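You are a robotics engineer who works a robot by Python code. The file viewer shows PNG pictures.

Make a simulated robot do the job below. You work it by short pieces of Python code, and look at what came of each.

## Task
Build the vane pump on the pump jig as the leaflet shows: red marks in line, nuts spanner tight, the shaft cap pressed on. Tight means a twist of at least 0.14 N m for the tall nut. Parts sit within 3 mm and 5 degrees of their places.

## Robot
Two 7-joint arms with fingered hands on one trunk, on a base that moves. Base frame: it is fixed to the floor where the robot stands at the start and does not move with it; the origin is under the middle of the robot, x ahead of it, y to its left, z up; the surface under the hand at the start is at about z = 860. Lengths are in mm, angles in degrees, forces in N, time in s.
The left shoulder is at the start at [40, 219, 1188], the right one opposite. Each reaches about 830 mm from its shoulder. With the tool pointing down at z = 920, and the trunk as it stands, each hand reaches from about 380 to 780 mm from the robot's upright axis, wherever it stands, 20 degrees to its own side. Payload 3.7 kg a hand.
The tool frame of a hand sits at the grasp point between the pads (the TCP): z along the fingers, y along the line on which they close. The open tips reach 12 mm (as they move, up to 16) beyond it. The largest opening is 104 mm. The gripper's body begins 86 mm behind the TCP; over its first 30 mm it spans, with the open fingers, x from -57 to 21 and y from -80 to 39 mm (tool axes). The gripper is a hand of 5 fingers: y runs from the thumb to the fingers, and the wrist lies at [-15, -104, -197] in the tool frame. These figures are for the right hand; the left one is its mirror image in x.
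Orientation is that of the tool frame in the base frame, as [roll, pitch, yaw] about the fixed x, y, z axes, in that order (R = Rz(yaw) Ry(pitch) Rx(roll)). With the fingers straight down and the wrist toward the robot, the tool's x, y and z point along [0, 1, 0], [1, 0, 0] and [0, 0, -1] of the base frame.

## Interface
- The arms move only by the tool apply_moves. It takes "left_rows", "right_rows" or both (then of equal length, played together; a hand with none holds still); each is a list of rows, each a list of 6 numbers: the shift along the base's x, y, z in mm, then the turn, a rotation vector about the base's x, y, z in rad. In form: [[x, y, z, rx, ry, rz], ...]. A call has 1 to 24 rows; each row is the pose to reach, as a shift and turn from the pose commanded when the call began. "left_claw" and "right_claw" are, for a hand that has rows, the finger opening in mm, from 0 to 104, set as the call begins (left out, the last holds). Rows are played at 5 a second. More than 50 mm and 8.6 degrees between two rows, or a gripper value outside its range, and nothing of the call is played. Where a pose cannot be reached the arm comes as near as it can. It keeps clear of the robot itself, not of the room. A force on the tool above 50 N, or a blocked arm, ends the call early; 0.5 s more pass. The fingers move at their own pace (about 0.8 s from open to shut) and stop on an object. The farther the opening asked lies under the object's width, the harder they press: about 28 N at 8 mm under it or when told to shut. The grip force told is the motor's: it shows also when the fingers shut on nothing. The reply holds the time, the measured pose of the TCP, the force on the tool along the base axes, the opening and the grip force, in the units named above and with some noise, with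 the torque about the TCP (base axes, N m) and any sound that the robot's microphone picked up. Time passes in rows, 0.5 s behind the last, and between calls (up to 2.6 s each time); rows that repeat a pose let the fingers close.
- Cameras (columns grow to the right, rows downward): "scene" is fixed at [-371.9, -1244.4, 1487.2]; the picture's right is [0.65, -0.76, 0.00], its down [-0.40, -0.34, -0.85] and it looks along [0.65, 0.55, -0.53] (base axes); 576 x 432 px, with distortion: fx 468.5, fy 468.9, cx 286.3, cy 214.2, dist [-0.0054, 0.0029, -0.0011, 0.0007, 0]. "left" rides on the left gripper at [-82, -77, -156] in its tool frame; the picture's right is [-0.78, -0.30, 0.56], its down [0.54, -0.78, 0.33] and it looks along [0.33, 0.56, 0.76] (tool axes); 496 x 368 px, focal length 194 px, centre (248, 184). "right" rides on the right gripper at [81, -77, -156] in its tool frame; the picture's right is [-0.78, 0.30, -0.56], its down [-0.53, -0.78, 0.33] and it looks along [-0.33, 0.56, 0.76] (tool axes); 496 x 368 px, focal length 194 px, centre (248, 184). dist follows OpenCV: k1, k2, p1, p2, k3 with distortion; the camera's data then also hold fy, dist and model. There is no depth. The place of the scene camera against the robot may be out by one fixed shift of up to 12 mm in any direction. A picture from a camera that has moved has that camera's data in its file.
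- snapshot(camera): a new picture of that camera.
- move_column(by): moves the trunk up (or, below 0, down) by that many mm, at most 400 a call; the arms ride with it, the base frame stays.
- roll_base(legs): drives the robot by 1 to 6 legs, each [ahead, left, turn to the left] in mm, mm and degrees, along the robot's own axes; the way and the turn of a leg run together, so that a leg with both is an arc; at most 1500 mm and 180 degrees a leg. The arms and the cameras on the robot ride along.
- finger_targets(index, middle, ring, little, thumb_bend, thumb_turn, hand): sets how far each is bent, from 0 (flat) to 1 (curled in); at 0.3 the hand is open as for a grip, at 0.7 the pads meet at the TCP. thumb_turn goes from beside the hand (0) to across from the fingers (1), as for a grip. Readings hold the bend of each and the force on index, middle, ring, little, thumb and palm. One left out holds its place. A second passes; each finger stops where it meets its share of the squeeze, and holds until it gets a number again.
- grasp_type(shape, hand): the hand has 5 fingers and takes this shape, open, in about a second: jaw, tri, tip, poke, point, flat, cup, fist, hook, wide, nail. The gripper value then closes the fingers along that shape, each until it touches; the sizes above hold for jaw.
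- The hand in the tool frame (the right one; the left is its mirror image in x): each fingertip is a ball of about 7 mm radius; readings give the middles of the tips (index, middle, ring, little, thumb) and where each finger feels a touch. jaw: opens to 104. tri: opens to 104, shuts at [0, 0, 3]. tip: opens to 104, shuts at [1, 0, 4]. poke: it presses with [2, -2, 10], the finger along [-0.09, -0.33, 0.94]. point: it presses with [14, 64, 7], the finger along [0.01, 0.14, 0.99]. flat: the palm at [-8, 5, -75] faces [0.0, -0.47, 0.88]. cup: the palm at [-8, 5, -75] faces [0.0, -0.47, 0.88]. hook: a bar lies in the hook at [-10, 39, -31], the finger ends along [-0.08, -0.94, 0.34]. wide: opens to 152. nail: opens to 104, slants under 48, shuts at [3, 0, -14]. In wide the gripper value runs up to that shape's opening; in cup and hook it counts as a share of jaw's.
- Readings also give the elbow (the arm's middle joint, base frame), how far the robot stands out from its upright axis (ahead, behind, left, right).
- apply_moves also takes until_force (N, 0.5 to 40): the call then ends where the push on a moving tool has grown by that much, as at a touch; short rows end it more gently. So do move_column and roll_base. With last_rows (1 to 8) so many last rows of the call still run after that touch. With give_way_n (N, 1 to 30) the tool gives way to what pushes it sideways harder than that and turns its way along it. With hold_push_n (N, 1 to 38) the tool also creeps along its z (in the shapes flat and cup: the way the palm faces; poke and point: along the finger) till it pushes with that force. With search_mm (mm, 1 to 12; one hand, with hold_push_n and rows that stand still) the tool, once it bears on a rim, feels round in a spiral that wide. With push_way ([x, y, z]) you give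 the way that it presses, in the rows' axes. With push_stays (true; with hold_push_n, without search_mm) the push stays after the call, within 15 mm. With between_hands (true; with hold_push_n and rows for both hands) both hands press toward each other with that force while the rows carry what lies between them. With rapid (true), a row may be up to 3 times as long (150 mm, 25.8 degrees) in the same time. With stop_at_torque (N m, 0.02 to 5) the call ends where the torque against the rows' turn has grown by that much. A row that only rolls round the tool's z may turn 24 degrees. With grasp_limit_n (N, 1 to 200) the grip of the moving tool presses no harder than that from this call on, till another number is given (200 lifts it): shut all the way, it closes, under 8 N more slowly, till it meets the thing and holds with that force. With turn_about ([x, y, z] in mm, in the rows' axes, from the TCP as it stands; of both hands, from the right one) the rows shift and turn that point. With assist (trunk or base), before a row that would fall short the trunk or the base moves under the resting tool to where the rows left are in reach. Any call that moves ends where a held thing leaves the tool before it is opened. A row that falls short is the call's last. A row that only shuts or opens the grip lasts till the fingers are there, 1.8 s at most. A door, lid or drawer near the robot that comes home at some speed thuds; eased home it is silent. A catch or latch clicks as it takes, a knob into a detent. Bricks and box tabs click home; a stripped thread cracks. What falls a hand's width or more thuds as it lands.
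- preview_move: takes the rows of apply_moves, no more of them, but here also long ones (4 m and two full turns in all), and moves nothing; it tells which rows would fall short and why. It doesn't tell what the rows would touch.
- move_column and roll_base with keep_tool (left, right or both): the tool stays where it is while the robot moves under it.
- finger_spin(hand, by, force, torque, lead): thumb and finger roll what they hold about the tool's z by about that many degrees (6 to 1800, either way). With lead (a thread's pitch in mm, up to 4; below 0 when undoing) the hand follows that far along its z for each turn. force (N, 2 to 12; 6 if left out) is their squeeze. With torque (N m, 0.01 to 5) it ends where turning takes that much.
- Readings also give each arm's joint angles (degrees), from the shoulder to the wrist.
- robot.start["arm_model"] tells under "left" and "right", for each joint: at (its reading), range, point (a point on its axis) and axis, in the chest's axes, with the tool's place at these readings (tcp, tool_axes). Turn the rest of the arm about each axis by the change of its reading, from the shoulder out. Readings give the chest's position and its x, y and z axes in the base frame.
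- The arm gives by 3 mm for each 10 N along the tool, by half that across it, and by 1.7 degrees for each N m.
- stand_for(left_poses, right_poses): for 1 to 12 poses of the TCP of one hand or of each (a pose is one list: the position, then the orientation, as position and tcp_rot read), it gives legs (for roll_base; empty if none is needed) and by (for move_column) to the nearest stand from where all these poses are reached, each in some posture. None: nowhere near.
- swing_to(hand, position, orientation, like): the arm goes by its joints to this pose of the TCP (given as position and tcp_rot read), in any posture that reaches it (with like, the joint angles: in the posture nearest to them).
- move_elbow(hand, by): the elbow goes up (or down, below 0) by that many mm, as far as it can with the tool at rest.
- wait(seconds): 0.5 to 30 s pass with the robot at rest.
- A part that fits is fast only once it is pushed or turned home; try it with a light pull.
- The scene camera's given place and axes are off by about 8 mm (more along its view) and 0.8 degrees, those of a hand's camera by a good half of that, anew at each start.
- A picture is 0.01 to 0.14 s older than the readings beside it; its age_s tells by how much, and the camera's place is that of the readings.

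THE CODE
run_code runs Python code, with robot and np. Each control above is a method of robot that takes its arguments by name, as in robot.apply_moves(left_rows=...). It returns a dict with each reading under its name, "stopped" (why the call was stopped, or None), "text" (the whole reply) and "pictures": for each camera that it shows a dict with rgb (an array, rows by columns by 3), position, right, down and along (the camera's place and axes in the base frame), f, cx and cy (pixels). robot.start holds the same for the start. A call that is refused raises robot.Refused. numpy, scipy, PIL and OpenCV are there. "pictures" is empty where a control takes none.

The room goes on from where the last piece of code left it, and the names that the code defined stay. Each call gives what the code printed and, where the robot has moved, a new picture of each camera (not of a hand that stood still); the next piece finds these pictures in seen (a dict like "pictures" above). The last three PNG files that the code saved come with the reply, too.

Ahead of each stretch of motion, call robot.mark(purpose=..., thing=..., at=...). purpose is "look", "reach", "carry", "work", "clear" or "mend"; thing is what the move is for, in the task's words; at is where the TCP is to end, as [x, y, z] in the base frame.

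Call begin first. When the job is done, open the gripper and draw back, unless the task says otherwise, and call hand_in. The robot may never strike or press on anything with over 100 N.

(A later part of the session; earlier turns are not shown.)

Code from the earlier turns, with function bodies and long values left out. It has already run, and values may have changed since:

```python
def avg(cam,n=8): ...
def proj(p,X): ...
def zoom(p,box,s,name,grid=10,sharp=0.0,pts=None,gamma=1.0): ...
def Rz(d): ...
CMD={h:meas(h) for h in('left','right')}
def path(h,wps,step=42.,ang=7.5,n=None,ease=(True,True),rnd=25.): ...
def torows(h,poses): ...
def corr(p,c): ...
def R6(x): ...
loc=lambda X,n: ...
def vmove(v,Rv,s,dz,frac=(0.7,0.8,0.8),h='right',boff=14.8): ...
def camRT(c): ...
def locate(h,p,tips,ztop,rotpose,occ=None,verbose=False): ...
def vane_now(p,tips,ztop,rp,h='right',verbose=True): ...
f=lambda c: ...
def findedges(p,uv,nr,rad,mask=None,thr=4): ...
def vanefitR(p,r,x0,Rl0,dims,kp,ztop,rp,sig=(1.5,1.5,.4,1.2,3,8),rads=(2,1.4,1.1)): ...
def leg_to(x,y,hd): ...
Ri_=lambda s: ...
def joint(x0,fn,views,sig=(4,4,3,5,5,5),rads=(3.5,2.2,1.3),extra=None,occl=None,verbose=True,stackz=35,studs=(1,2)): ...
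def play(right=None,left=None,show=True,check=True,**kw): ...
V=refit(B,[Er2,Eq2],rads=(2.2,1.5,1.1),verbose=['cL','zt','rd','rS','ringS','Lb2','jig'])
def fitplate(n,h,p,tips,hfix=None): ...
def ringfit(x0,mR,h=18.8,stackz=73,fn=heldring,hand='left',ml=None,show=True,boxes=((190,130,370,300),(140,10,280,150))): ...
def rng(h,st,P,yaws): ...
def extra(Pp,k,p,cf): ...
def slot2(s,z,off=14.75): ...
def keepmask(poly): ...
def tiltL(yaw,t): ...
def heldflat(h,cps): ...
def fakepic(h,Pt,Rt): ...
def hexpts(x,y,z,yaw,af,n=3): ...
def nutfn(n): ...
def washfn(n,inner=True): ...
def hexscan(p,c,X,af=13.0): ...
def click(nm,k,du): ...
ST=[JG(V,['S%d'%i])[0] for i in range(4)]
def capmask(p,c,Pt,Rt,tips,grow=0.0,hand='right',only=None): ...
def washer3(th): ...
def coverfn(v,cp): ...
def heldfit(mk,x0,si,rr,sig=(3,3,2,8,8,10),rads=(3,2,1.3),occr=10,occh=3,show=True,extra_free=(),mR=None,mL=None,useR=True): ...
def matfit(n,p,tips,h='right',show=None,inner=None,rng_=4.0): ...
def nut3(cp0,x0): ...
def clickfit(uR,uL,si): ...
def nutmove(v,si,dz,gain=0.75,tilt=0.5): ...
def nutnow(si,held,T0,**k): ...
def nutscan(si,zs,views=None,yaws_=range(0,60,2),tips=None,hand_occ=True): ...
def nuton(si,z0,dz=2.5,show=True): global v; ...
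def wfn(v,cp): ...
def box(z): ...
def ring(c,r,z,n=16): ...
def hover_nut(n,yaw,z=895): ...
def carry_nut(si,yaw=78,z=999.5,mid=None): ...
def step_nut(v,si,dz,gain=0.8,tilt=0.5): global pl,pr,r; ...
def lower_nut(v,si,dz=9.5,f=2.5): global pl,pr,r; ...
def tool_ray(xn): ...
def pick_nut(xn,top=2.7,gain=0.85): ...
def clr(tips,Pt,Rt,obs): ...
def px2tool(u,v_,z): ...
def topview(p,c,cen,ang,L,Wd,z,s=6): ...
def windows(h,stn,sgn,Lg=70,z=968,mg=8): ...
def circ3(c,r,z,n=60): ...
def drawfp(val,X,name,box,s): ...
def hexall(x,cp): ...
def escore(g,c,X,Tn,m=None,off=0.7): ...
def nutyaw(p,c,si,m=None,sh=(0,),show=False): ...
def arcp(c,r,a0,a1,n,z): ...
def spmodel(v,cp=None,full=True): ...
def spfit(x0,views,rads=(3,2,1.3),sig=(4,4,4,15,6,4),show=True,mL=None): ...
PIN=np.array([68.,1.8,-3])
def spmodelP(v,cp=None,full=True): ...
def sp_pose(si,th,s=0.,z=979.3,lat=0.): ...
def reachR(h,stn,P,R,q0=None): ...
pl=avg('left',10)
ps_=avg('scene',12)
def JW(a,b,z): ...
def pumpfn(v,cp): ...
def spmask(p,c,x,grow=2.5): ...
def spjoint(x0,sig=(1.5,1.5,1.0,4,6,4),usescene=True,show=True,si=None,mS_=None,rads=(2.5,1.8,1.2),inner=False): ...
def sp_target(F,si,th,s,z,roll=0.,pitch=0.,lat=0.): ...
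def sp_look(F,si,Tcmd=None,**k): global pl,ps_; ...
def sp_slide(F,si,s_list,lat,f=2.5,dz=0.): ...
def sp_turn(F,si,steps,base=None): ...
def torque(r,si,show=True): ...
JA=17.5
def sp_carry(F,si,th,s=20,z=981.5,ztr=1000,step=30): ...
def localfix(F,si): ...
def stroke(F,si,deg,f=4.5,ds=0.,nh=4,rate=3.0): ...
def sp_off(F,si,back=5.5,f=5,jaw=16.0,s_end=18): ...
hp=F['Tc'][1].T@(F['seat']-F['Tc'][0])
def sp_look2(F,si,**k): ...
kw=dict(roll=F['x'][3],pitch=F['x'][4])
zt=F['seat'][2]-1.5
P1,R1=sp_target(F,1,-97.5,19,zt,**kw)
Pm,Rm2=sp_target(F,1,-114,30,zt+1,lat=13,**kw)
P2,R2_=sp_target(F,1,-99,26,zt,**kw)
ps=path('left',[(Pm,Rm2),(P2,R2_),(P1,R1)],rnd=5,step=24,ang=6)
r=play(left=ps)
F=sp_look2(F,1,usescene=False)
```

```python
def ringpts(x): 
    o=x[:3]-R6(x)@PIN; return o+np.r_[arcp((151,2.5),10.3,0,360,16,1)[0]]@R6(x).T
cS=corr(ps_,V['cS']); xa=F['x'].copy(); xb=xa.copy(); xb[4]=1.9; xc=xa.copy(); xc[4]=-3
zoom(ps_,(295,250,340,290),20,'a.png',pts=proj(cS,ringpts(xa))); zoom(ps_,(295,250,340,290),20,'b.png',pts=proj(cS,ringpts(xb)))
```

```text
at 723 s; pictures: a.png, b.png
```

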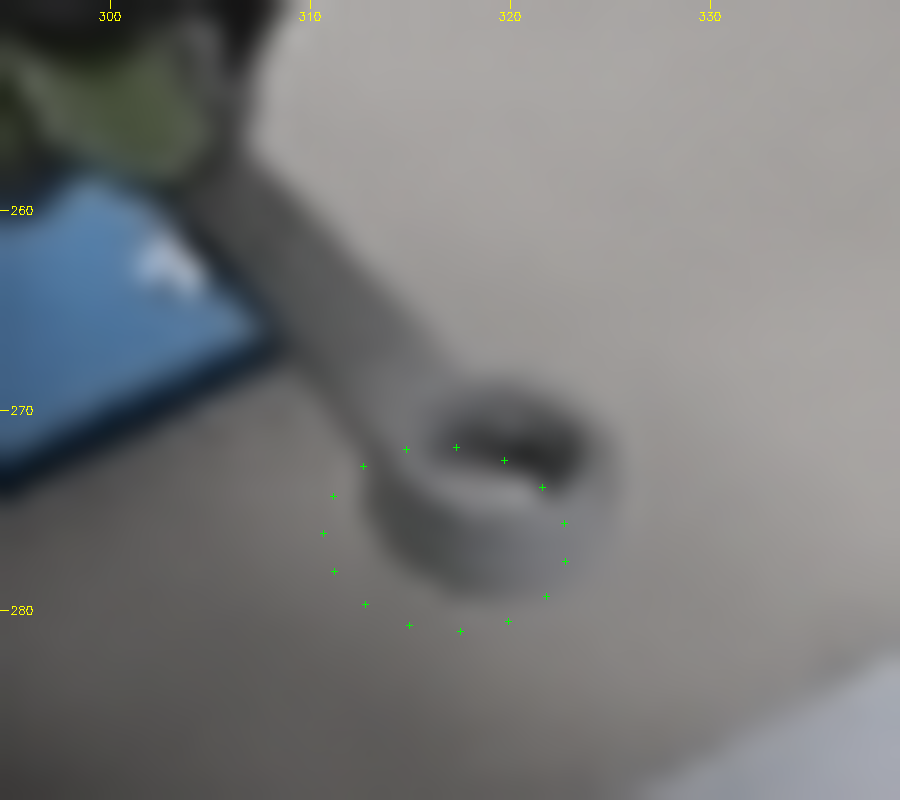

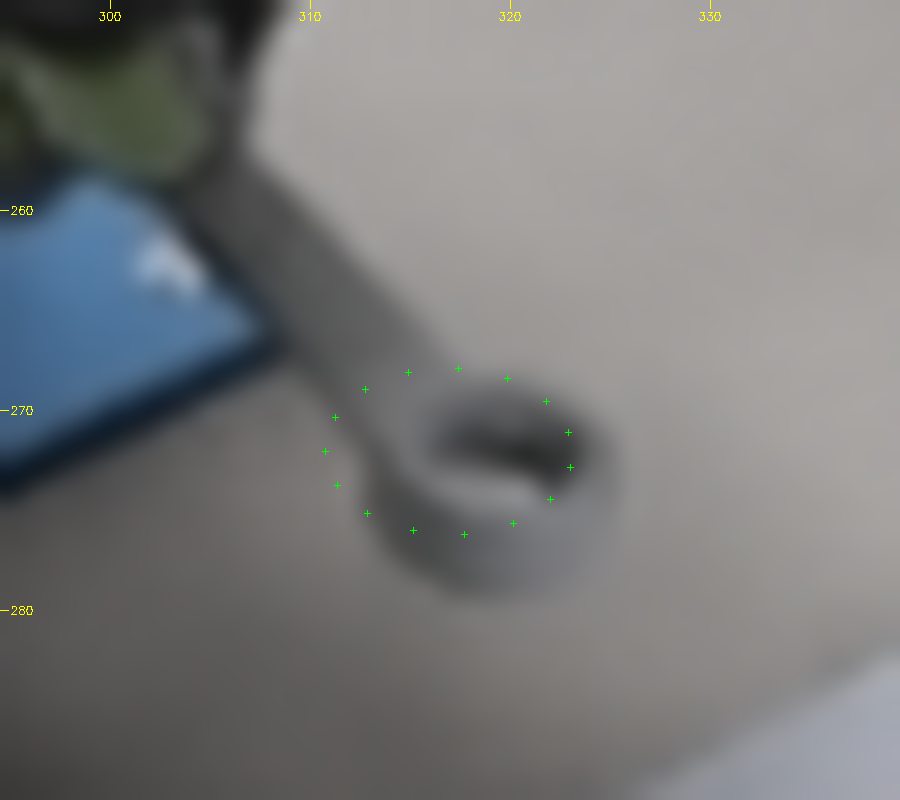

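```python
import inspect
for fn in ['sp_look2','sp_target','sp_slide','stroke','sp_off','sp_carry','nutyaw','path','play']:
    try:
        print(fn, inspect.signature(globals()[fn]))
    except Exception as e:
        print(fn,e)
print({k:(np.round(v,2) if isinstance(v,np.ndarray) else v) for k,v in F.items()})
print(PIN)
F['x'][4]=1.9;F['x'][3]=0
F['seat']=F['x'][:3]-R6(F['x'])@PIN
F=sp_look2(F,1,usescene=False,sig=(.35,.35,.5,1.5,0.5,4),show=True)
print({k:(np.round(v,2) if isinstance(v,np.ndarray) else v) for k,v in F.items()})
```

```text
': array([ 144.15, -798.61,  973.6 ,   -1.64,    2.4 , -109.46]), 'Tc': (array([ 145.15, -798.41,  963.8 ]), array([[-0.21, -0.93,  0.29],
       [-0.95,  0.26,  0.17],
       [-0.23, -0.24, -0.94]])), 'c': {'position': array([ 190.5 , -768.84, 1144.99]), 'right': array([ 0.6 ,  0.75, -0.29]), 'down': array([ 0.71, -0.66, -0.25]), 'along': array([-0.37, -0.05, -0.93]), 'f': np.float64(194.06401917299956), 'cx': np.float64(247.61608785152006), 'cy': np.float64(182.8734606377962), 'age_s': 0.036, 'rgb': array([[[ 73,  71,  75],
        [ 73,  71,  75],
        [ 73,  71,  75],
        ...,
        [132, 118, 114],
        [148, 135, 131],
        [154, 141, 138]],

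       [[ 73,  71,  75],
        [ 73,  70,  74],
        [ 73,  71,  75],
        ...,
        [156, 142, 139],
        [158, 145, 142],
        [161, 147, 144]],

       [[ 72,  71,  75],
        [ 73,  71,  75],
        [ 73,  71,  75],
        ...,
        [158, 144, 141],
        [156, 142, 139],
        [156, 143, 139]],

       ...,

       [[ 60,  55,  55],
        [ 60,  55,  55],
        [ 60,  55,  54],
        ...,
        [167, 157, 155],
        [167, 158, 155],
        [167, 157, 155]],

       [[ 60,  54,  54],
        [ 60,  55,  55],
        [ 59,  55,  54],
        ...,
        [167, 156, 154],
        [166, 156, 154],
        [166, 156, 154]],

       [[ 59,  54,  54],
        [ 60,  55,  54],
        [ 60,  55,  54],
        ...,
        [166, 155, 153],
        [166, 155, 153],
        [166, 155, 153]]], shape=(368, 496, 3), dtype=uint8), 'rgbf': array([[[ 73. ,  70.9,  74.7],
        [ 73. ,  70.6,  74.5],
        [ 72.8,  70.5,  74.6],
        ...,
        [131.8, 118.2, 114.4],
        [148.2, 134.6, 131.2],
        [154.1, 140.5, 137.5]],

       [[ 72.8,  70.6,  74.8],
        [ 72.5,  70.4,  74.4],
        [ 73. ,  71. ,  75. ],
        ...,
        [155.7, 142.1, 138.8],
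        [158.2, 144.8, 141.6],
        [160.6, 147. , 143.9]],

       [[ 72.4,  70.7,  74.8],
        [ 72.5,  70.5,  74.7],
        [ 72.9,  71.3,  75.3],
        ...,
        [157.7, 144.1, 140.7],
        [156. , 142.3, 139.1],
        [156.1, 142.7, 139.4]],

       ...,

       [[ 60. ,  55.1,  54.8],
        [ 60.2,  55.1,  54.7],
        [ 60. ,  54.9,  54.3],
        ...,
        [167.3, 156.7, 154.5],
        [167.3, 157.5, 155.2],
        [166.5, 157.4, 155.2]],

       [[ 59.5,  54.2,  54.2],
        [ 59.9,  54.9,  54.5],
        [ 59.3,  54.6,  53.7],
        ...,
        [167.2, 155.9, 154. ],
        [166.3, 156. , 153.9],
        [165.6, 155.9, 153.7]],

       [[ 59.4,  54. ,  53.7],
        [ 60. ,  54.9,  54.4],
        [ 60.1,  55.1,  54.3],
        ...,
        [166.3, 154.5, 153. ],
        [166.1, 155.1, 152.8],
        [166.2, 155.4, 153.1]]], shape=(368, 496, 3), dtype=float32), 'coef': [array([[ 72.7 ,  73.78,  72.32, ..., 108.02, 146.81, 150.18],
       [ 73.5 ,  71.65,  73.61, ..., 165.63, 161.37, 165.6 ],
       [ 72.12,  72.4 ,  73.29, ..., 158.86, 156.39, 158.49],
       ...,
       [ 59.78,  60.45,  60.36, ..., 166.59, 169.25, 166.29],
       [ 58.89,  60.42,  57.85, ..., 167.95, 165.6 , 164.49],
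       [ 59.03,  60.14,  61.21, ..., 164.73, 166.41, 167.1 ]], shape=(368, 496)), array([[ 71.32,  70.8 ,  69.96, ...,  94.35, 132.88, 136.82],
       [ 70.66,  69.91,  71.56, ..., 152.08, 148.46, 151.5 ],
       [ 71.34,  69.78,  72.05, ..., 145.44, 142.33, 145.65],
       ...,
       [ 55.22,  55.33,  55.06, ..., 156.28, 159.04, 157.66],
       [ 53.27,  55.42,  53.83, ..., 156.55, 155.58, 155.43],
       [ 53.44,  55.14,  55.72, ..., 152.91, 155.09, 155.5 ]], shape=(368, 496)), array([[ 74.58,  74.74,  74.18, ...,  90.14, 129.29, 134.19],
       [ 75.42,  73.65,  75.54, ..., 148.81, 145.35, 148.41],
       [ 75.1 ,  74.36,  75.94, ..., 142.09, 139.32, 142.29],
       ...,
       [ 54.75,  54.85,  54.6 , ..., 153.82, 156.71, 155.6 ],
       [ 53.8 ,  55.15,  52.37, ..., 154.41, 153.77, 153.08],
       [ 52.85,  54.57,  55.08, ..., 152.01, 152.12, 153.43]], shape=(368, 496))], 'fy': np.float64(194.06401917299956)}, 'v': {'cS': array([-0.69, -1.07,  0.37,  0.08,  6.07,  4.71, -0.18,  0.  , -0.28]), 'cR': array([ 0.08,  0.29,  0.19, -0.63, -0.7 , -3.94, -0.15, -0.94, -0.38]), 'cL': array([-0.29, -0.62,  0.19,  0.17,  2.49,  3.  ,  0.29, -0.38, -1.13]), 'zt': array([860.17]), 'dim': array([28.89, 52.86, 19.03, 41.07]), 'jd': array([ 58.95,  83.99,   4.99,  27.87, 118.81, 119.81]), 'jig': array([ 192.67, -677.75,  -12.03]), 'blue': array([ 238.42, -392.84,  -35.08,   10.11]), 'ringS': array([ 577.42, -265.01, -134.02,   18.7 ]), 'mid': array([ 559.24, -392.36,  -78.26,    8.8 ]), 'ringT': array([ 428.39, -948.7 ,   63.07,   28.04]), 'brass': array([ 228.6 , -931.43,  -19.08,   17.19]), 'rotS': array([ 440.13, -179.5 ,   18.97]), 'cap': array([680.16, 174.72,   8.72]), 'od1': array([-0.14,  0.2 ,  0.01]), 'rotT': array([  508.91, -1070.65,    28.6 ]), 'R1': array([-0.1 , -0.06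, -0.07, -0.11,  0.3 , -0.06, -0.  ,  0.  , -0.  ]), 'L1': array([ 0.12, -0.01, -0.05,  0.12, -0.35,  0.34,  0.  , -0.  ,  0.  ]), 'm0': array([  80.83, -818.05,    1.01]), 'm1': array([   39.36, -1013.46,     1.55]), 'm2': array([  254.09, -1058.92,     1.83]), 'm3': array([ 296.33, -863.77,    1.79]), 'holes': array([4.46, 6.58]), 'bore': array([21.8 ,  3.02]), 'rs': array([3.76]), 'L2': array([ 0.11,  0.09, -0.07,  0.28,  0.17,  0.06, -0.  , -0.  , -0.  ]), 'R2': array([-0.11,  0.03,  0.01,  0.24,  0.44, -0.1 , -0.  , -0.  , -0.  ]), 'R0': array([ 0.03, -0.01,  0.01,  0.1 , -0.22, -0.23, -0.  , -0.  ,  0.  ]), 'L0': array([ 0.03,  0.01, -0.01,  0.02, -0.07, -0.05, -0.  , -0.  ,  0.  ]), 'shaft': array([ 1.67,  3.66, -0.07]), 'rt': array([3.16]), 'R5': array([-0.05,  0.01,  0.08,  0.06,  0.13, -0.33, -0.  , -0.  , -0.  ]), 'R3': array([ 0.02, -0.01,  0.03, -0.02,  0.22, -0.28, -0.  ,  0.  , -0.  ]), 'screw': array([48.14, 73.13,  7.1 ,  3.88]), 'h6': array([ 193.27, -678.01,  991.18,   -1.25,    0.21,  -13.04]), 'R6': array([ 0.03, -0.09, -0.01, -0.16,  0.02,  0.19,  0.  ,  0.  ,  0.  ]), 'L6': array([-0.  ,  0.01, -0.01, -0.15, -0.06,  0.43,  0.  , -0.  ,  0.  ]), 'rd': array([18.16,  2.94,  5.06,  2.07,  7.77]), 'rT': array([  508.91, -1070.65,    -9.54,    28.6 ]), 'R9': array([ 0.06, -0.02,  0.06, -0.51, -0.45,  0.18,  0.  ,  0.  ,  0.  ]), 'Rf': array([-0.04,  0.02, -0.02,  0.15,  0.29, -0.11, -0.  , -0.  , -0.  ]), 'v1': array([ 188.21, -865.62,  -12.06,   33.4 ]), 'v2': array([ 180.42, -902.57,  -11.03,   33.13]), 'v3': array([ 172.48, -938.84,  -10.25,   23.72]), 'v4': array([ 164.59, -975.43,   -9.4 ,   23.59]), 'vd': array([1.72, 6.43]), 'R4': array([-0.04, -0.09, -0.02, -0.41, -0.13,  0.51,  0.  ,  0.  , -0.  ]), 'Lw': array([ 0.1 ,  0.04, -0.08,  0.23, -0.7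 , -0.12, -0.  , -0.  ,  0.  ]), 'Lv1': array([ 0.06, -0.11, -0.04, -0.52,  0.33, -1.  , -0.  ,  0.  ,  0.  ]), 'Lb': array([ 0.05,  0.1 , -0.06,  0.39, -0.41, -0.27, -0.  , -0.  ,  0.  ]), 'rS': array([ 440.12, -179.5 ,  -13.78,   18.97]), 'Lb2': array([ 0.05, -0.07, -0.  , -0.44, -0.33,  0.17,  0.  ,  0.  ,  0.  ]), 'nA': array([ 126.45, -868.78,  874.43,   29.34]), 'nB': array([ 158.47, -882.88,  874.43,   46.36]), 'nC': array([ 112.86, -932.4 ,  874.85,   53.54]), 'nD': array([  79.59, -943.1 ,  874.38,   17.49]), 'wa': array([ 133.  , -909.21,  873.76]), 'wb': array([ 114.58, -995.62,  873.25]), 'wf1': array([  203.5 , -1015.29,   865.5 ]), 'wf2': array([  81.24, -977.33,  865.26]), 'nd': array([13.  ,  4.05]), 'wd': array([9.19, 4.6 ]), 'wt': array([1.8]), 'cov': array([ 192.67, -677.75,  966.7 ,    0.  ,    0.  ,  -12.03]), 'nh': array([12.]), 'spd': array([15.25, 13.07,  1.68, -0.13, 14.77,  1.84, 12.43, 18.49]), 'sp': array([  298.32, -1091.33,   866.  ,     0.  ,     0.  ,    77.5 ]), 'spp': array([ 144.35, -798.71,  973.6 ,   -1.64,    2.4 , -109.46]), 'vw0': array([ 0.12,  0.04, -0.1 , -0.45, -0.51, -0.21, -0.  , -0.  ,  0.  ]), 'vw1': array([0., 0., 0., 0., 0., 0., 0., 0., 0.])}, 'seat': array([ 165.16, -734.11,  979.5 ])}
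at 723 s; pictures: a.png, b.png, c.png
```

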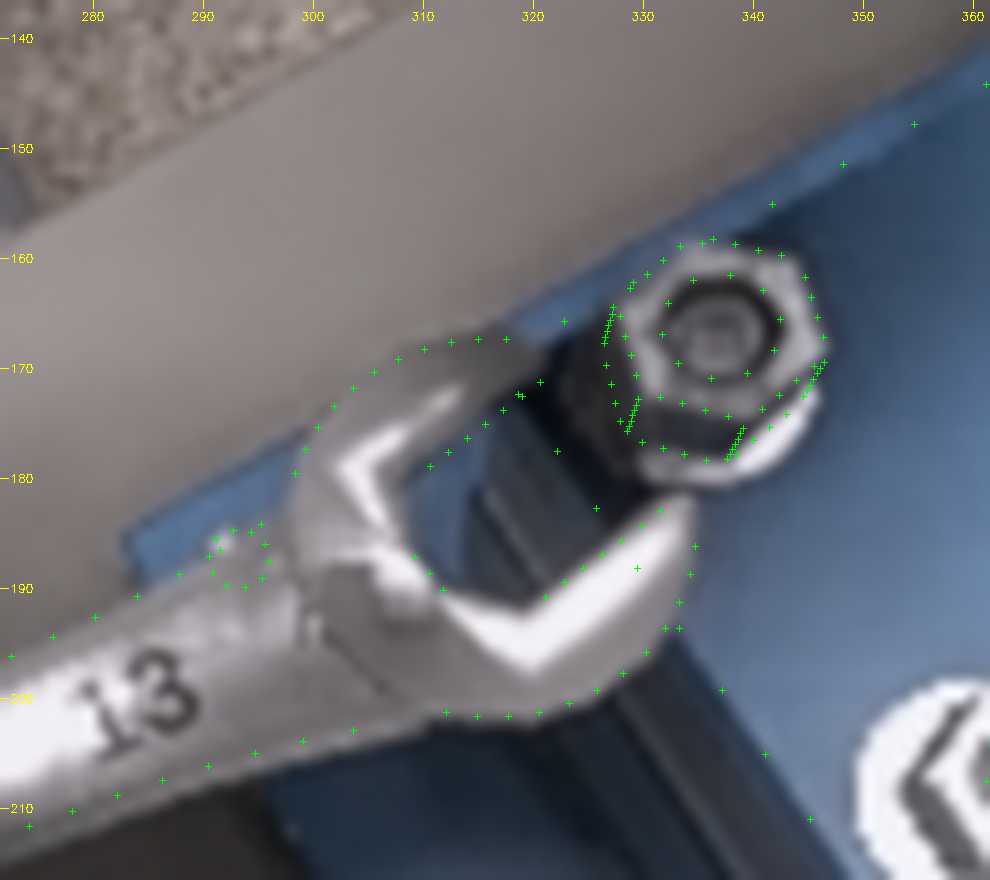

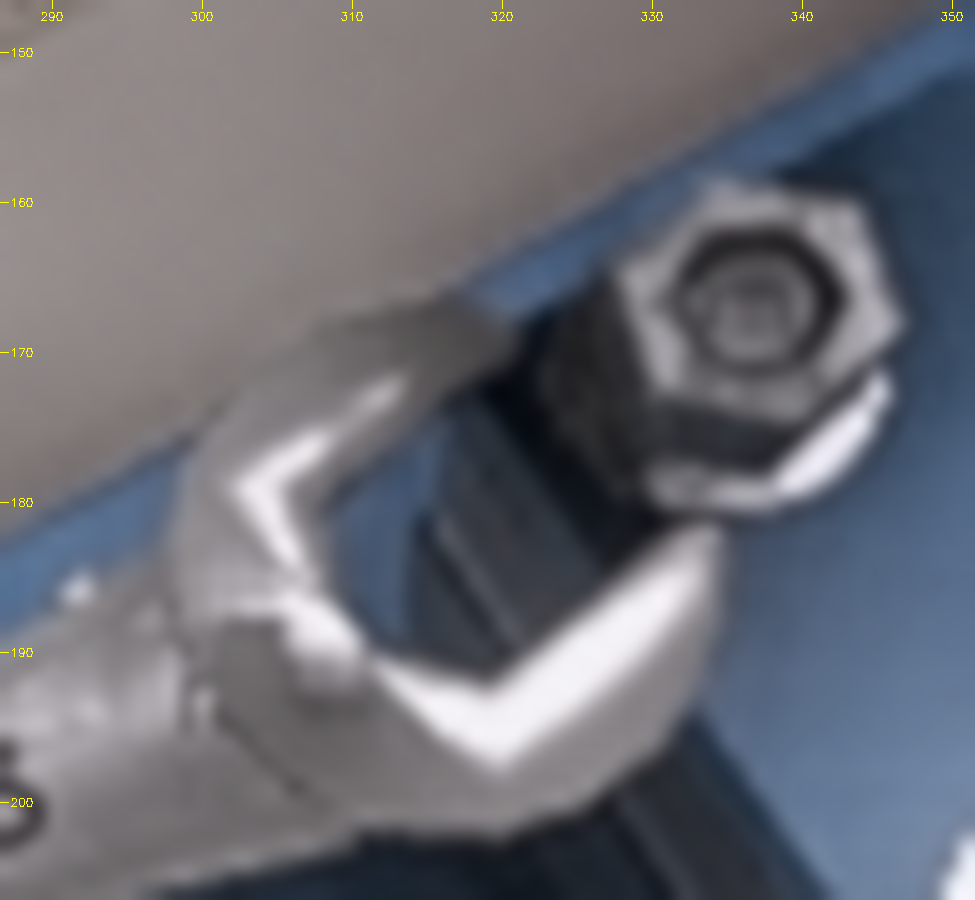

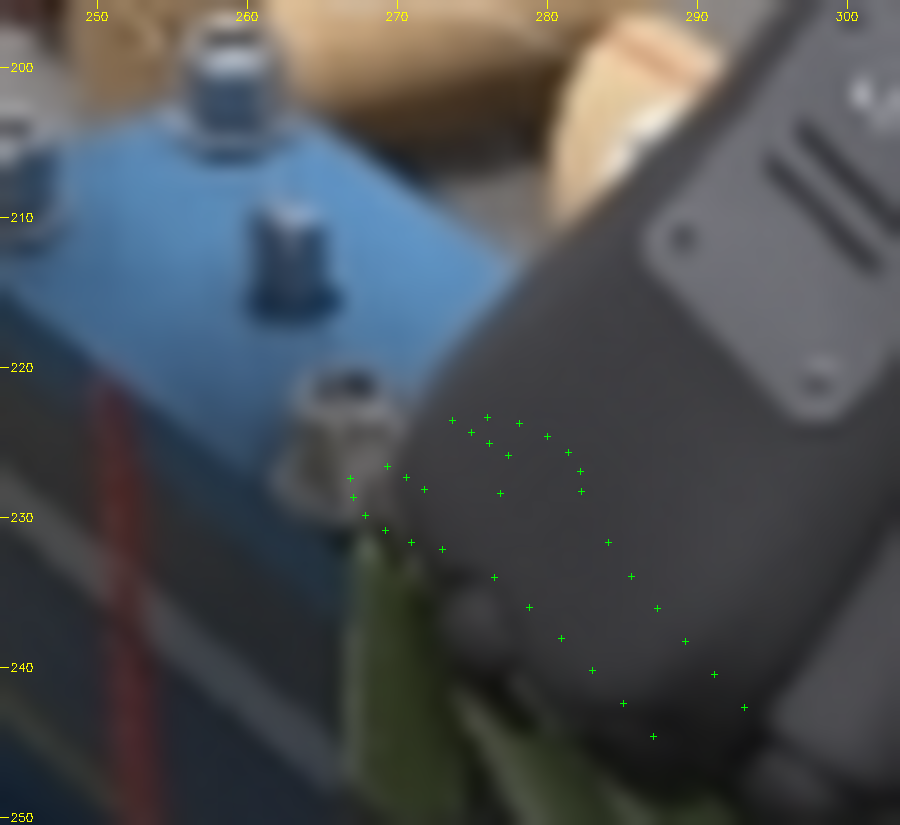

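```python
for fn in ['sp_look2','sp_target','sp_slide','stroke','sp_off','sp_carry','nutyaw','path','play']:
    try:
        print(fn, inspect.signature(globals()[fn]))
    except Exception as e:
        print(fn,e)
print(F['x'],F['seat'],PIN,F.keys())
F=sp_look2(F,1,usescene=False,sig=(.35,.35,.5,1.5,0.5,4),show=False)
print(F['x'],F['seat'])
print(CMD['left'])
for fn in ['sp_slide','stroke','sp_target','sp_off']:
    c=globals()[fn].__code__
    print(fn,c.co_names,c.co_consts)
```

```text
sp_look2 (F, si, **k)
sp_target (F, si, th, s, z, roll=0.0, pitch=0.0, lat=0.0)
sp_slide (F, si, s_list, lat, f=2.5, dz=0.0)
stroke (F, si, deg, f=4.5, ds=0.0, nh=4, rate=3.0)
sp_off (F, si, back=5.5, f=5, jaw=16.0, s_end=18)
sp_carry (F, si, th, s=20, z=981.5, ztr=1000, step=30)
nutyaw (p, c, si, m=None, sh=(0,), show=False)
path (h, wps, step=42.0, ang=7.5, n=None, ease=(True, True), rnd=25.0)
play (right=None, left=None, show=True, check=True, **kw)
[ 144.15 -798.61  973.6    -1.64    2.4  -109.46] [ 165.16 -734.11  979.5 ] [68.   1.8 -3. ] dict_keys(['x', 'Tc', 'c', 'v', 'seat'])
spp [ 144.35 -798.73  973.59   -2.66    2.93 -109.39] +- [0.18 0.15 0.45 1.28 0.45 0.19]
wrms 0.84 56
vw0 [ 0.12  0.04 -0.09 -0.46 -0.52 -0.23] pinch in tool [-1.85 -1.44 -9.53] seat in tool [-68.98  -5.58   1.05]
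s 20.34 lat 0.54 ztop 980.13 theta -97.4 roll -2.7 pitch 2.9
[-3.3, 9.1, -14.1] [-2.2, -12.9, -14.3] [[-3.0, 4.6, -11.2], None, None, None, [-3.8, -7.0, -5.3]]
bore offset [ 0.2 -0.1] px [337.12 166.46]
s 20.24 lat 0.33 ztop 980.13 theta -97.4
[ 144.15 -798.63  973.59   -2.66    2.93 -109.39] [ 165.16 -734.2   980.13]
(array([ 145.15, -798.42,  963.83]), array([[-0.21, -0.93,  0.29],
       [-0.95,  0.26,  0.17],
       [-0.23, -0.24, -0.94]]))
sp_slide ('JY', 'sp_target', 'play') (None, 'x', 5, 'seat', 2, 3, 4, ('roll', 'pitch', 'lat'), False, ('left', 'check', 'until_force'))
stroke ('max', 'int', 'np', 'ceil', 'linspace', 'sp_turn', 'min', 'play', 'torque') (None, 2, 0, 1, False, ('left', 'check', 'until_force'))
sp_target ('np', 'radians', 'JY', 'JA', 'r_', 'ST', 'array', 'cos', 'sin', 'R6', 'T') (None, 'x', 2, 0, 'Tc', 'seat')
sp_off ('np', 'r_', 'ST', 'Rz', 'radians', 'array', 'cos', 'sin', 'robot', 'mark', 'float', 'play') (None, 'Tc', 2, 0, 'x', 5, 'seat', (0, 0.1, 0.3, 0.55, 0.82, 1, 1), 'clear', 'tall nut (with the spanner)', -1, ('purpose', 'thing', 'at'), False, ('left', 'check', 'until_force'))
at 723 s; pictures: none, as the robot has not moved
```

```python
P,R=sp_target(F,1,-97.5,16.0,979.5,roll=F['x'][3],pitch=F['x'][4],lat=0)
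print(P-CMD['left'][0])
robot.mark(purpose='reach',thing='tall nut (with the spanner)',at=[float(x) for x in P])
r=play(left=path('left',[(P,R)],n=2),check=False)
F=sp_look2(F,1,usescene=False,sig=(.35,.35,.5,1.5,0.5,4),show=True)
```

```text
[-0.39  4.3  -0.63]
t 723.4 stopped: None
  left [148.1, -793.5, 965.3] [-165.8, 13.3, -102.5] F [0.6, -0.8, -0.4] T [0.0, 0.01, 0.02] w 5.1 g 7.8 ff [8.6, 0.0, 0.1, 0.0, 7.7, 0.0]
  >> left joints allow a turn about the tool's z of: [90.0, -150.0]
spp [ 144.87 -794.32  973.34   -3.74    3.32 -109.46] +- [0.18 0.15 0.44 1.3  0.45 0.19]
wrms 0.754 57
vw0 [ 0.1  -0.03 -0.07 -1.37 -0.69 -0.03] pinch in tool [-1.84 -1.38 -9.49] seat in tool [-69.04  -5.76   0.62]
s 16.01 lat 1.09 ztop 980.38 theta -97.4 roll -3.7 pitch 3.3
[-3.3, 9.1, -14.1] [-2.2, -12.9, -14.3] [[-2.6, 4.6, -11.0], None, None, None, [-4.4, -8.3, -6.0]]
bore offset [ 0.  -0.2] px [332.12 169.31]
s 15.81 lat 1.09 ztop 980.38 theta -97.4
at 723 s; pictures: scene, left, a.png, b.png, c.png
```

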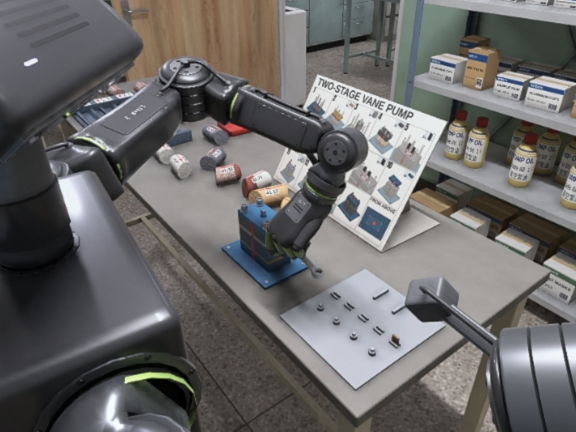

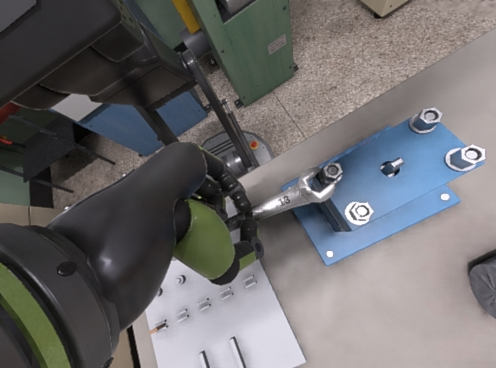

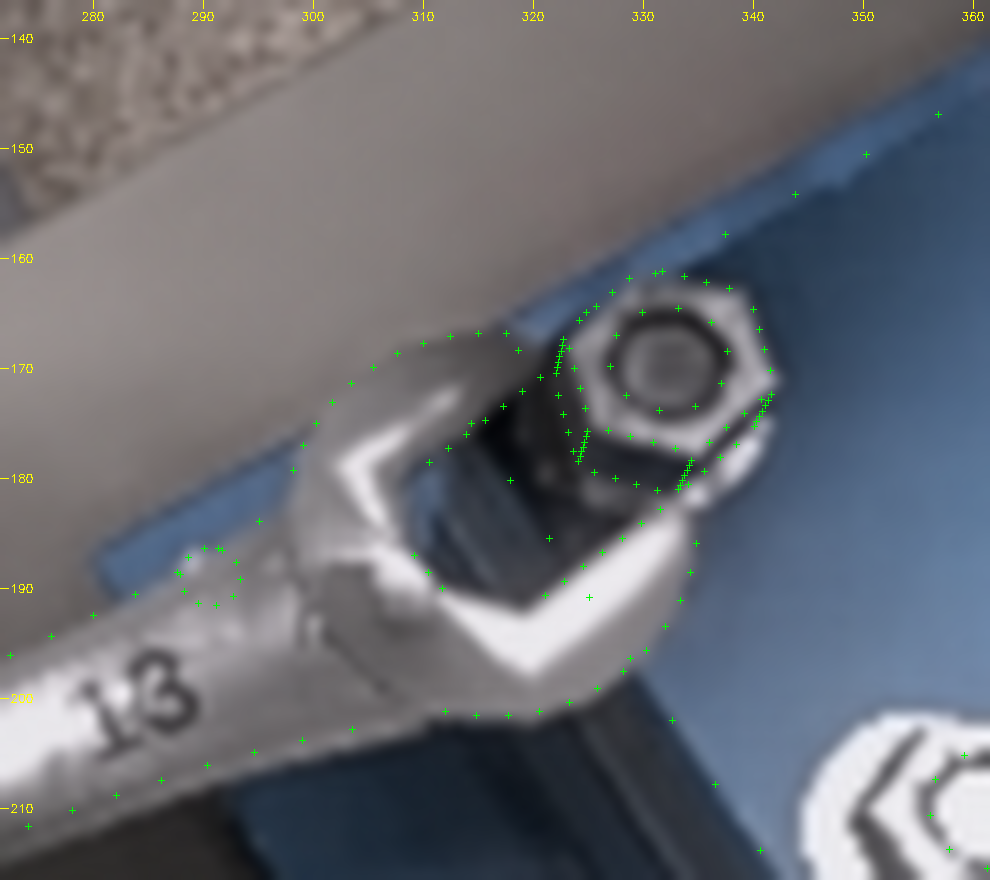

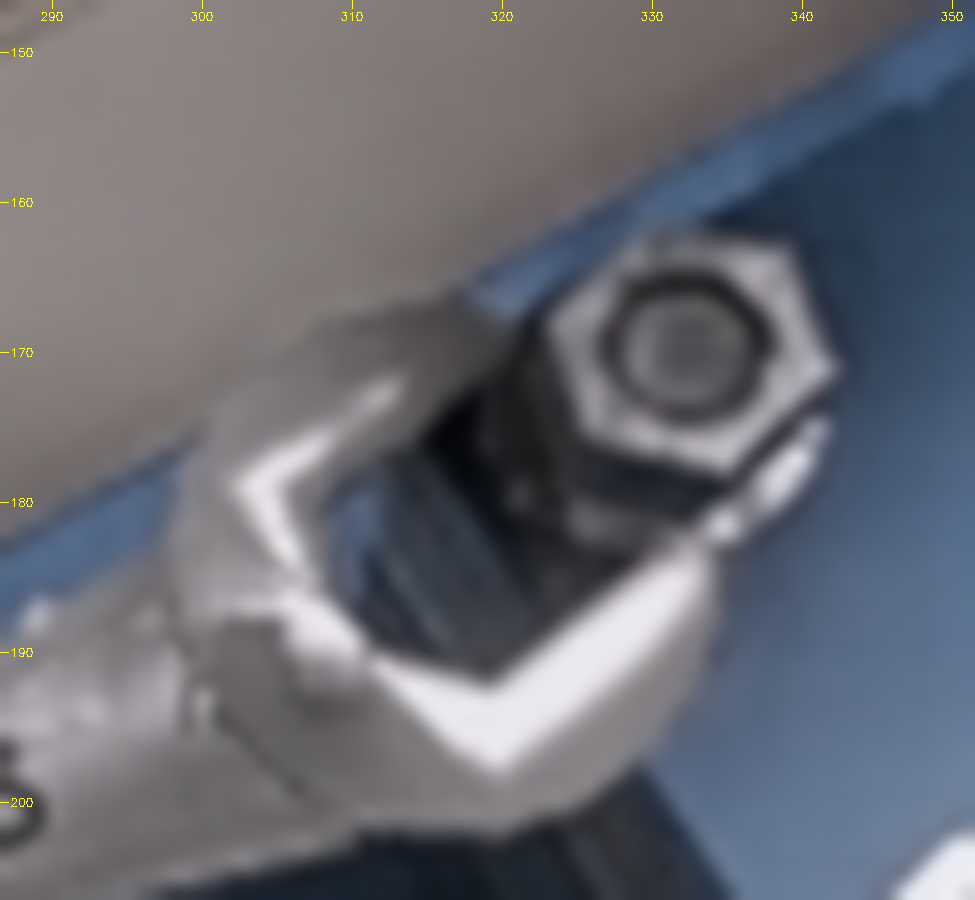

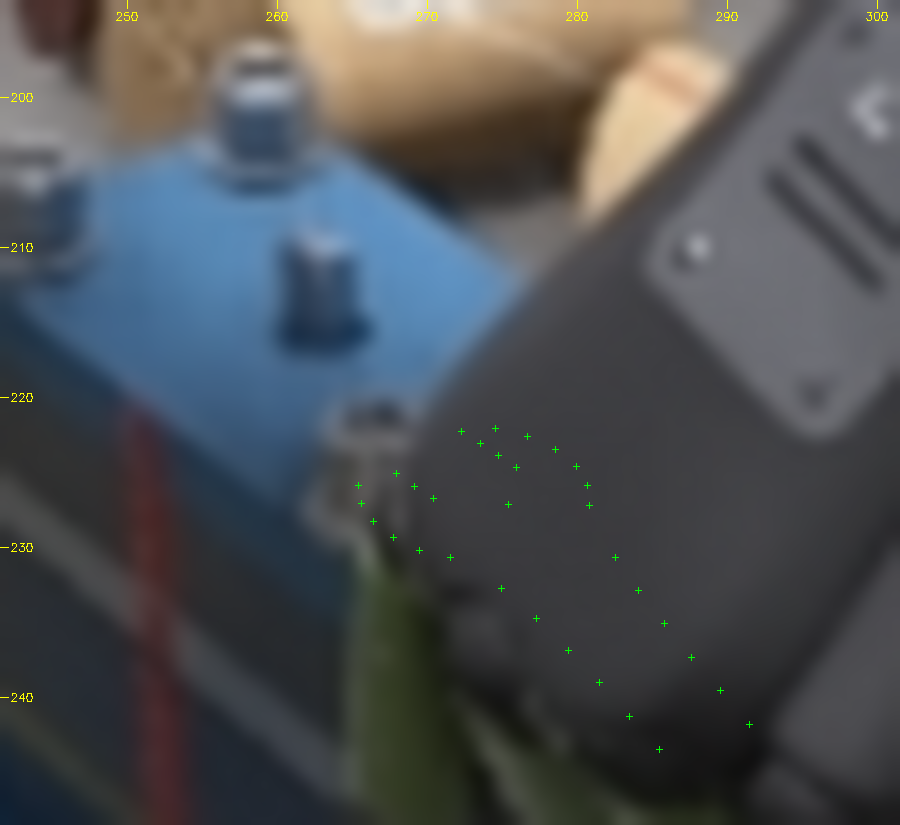

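```python
P,R=sp_target(F,1,-97.4,2.5,F['seat'][2],roll=F['x'][3],pitch=F['x'][4],lat=0)
robot.mark(purpose='reach',thing='tall nut (with the spanner)',at=[float(x) for x in P])
r=sp_slide(F,1,[15.5,13.5,11,8,5,3,2.5],0,f=3,dz=-0.8)
F=sp_look2(F,1,usescene=False,sig=(.35,.35,.5,1.5,0.5,4),show=True)
```

```text
t 725.1 stopped: stopped in row 6 (left hand): the force on the tool changed by as much as was asked; the commanded pose now lies on the row's line, as far along as the tool got
  left [145.6, -787.6, 964.3] [-165.8, 13.4, -102.6] F [1.2, 0.8, -0.9] T [0.03, 0.04, 0.01] w 5.3 g 7.6 ff [8.3, 0.1, 0.0, 0.0, 8.6, 0.2]
  >> left joints allow a turn about the tool's z of: [90.0, -140.0] | stopped in row 6 (left hand): the force on the tool changed by as much as was asked; the commanded pose now lies on the row's line, as far along as the tool got
spp [ 144.82 -788.29  971.95   -2.01    3.18 -110.93] +- [0.18 0.16 0.45 1.28 0.45 0.2 ]
wrms 0.866 53
vw0 [ 0.03 -0.01 -0.05 -0.07 -0.23  0.57] pinch in tool [-1.87 -0.85 -9.2 ] seat in tool [-68.86  -6.7    1.55]
s 10.35 lat 2.62 ztop 978.77 theta -98.9 roll -2.0 pitch 3.2
[-4.4, 10.8, -12.8] [-2.2, -12.9, -14.3] [[-3.1, 5.0, -9.6], None, None, None, [-3.0, -7.5, -6.8]]
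bore offset [ 2.  -0.5] px [327.99 175.36]
s 9.97 lat 0.60 ztop 978.77 theta -98.9
at 725 s; pictures: scene, left, a.png, b.png, c.png
```

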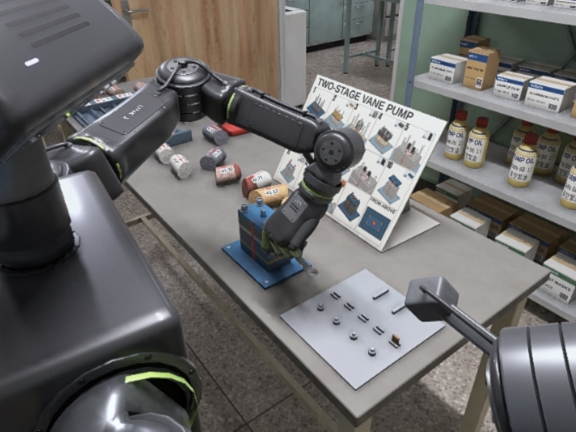

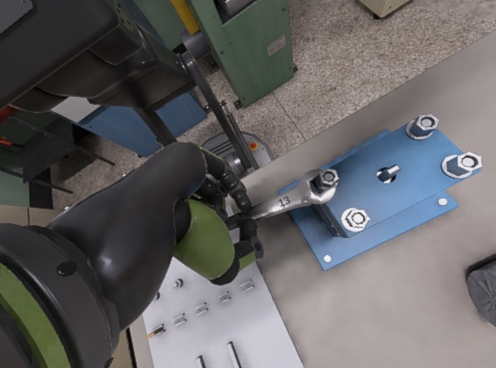

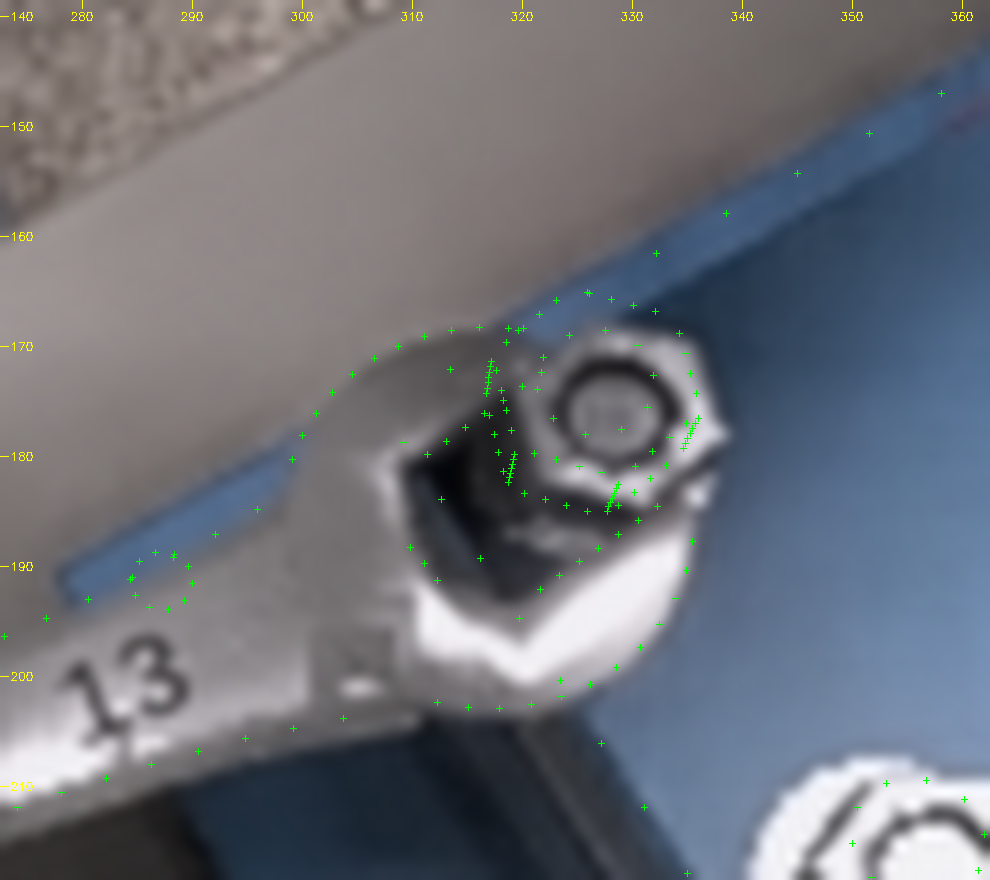

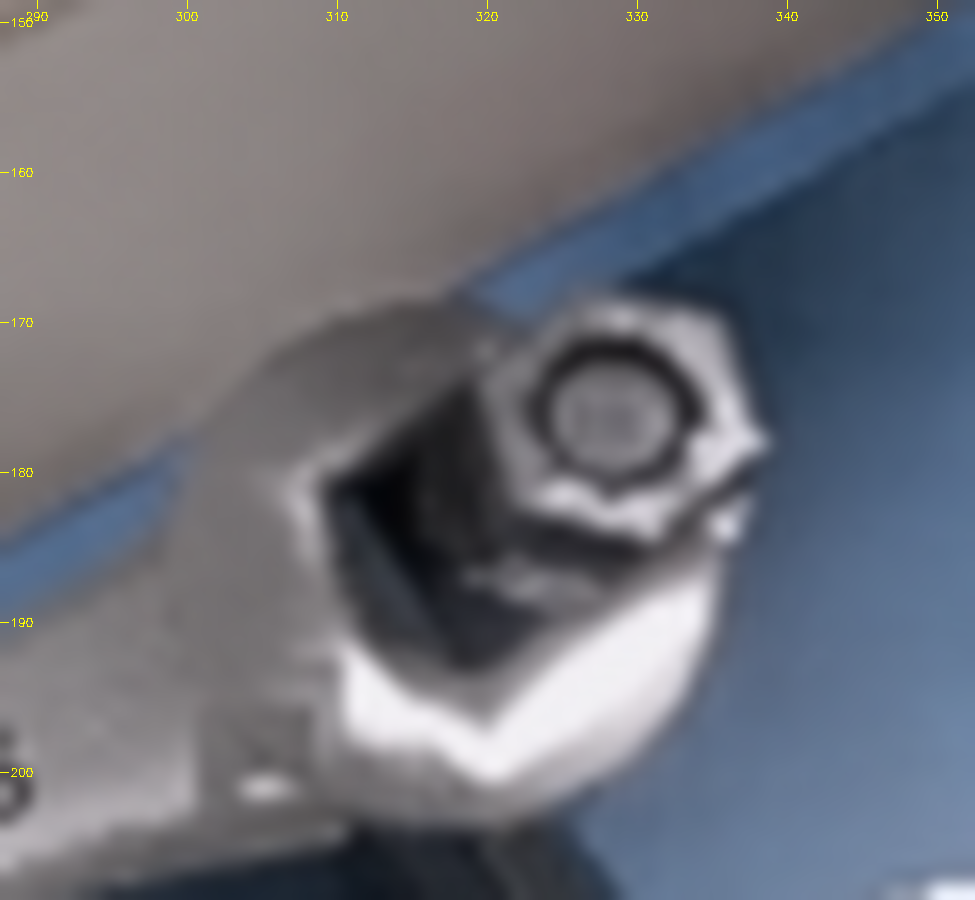

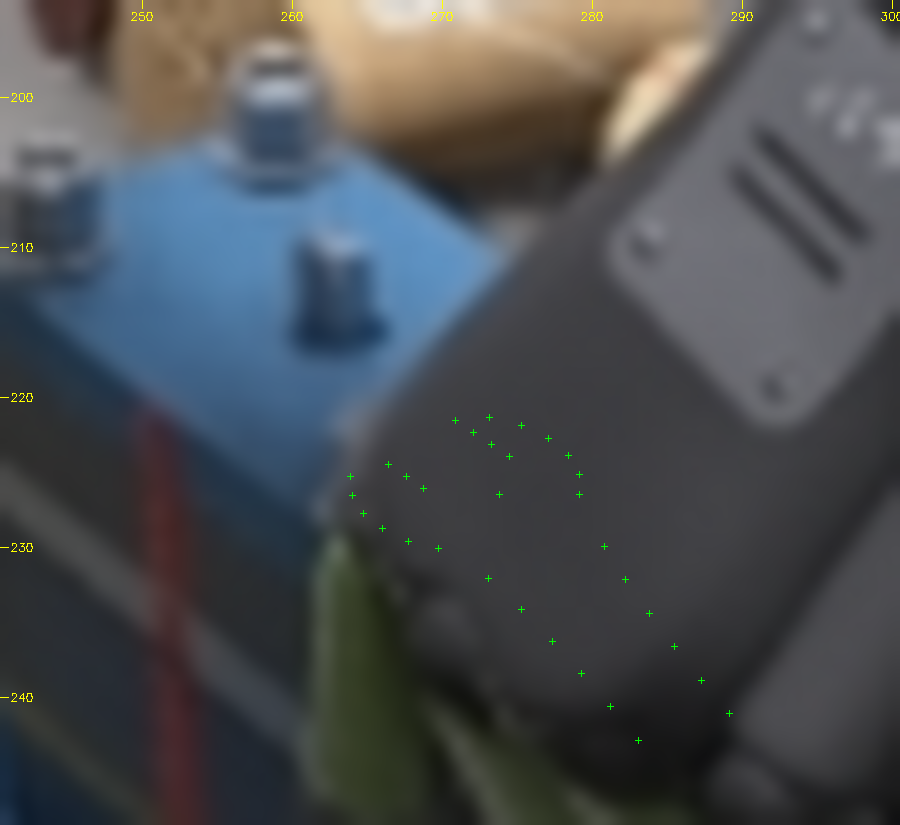

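```python
import inspect
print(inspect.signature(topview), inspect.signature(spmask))
pl=avg('left',8)
c=F['c']
print(nutyaw(pl,c,1,m=spmask(pl,c,F['x'],1),sh=(-2,-1,0,1,2)))
from PIL import Image, ImageDraw
def tv(pl,c,cen,z,ang,name,L=50,s=20):
    # own top view, x axis along ang (deg, base)
    n=int(L*s)
    u=np.array([np.cos(np.radians(ang)),np.sin(np.radians(ang))]);v=np.array([-u[1],u[0]])
    g=(np.arange(n)-n/2)/s
    X,Y=np.meshgrid(g,-g)
    P=np.stack([cen[0]+X*u[0]+Y*v[0],cen[1]+X*u[1]+Y*v[1],np.full_like(X,z)],-1).reshape(-1,3)
    d=P-c['position']
    zz=d@c['along'];uu=c['cx']+c['f']*(d@c['right'])/zz;vv=c['cy']+c['f']*(d@c['down'])/zz
    import cv2
    im=cv2.remap(pl['rgbf'].astype(np.float32),uu.reshape(n,n).astype(np.float32),vv.reshape(n,n).astype(np.float32),cv2.INTER_CUBIC)
    im=(np.clip(im/255,0,1)**0.7*255).astype(np.uint8)
    I=Image.fromarray(im);D=ImageDraw.Draw(I)
    for k in range(-int(L/2),int(L/2)+1,5):
        D.line([(n/2+k*s,0),(n/2+k*s,10)],fill=(255,255,0));D.text((n/2+k*s+2,10),str(k),fill=(255,255,0))
        D.line([(0,n/2-k*s),(10,n/2-k*s)],fill=(255,255,0));D.text((12,n/2-k*s-5),str(k),fill=(255,255,0))
    for k in(-6.5,6.5):
        for x in range(0,n,20):D.line([(x,n/2-k*s),(x+4,n/2-k*s)],fill=(0,255,0))
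    I.save(name)
ang=F['x'][5]+JA+180
tv(pl,c,ST[1],980.0,ang,'a.png')
print(ang)
```

```text
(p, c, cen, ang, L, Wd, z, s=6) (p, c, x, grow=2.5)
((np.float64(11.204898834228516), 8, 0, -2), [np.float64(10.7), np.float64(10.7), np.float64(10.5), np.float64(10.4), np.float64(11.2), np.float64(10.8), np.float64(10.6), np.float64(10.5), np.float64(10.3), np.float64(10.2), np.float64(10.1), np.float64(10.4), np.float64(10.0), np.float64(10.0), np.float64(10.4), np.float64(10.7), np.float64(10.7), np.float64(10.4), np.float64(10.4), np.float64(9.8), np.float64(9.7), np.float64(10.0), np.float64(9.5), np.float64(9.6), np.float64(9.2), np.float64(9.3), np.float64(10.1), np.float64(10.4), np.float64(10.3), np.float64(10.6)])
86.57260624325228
at 725 s; pictures: a.png
```

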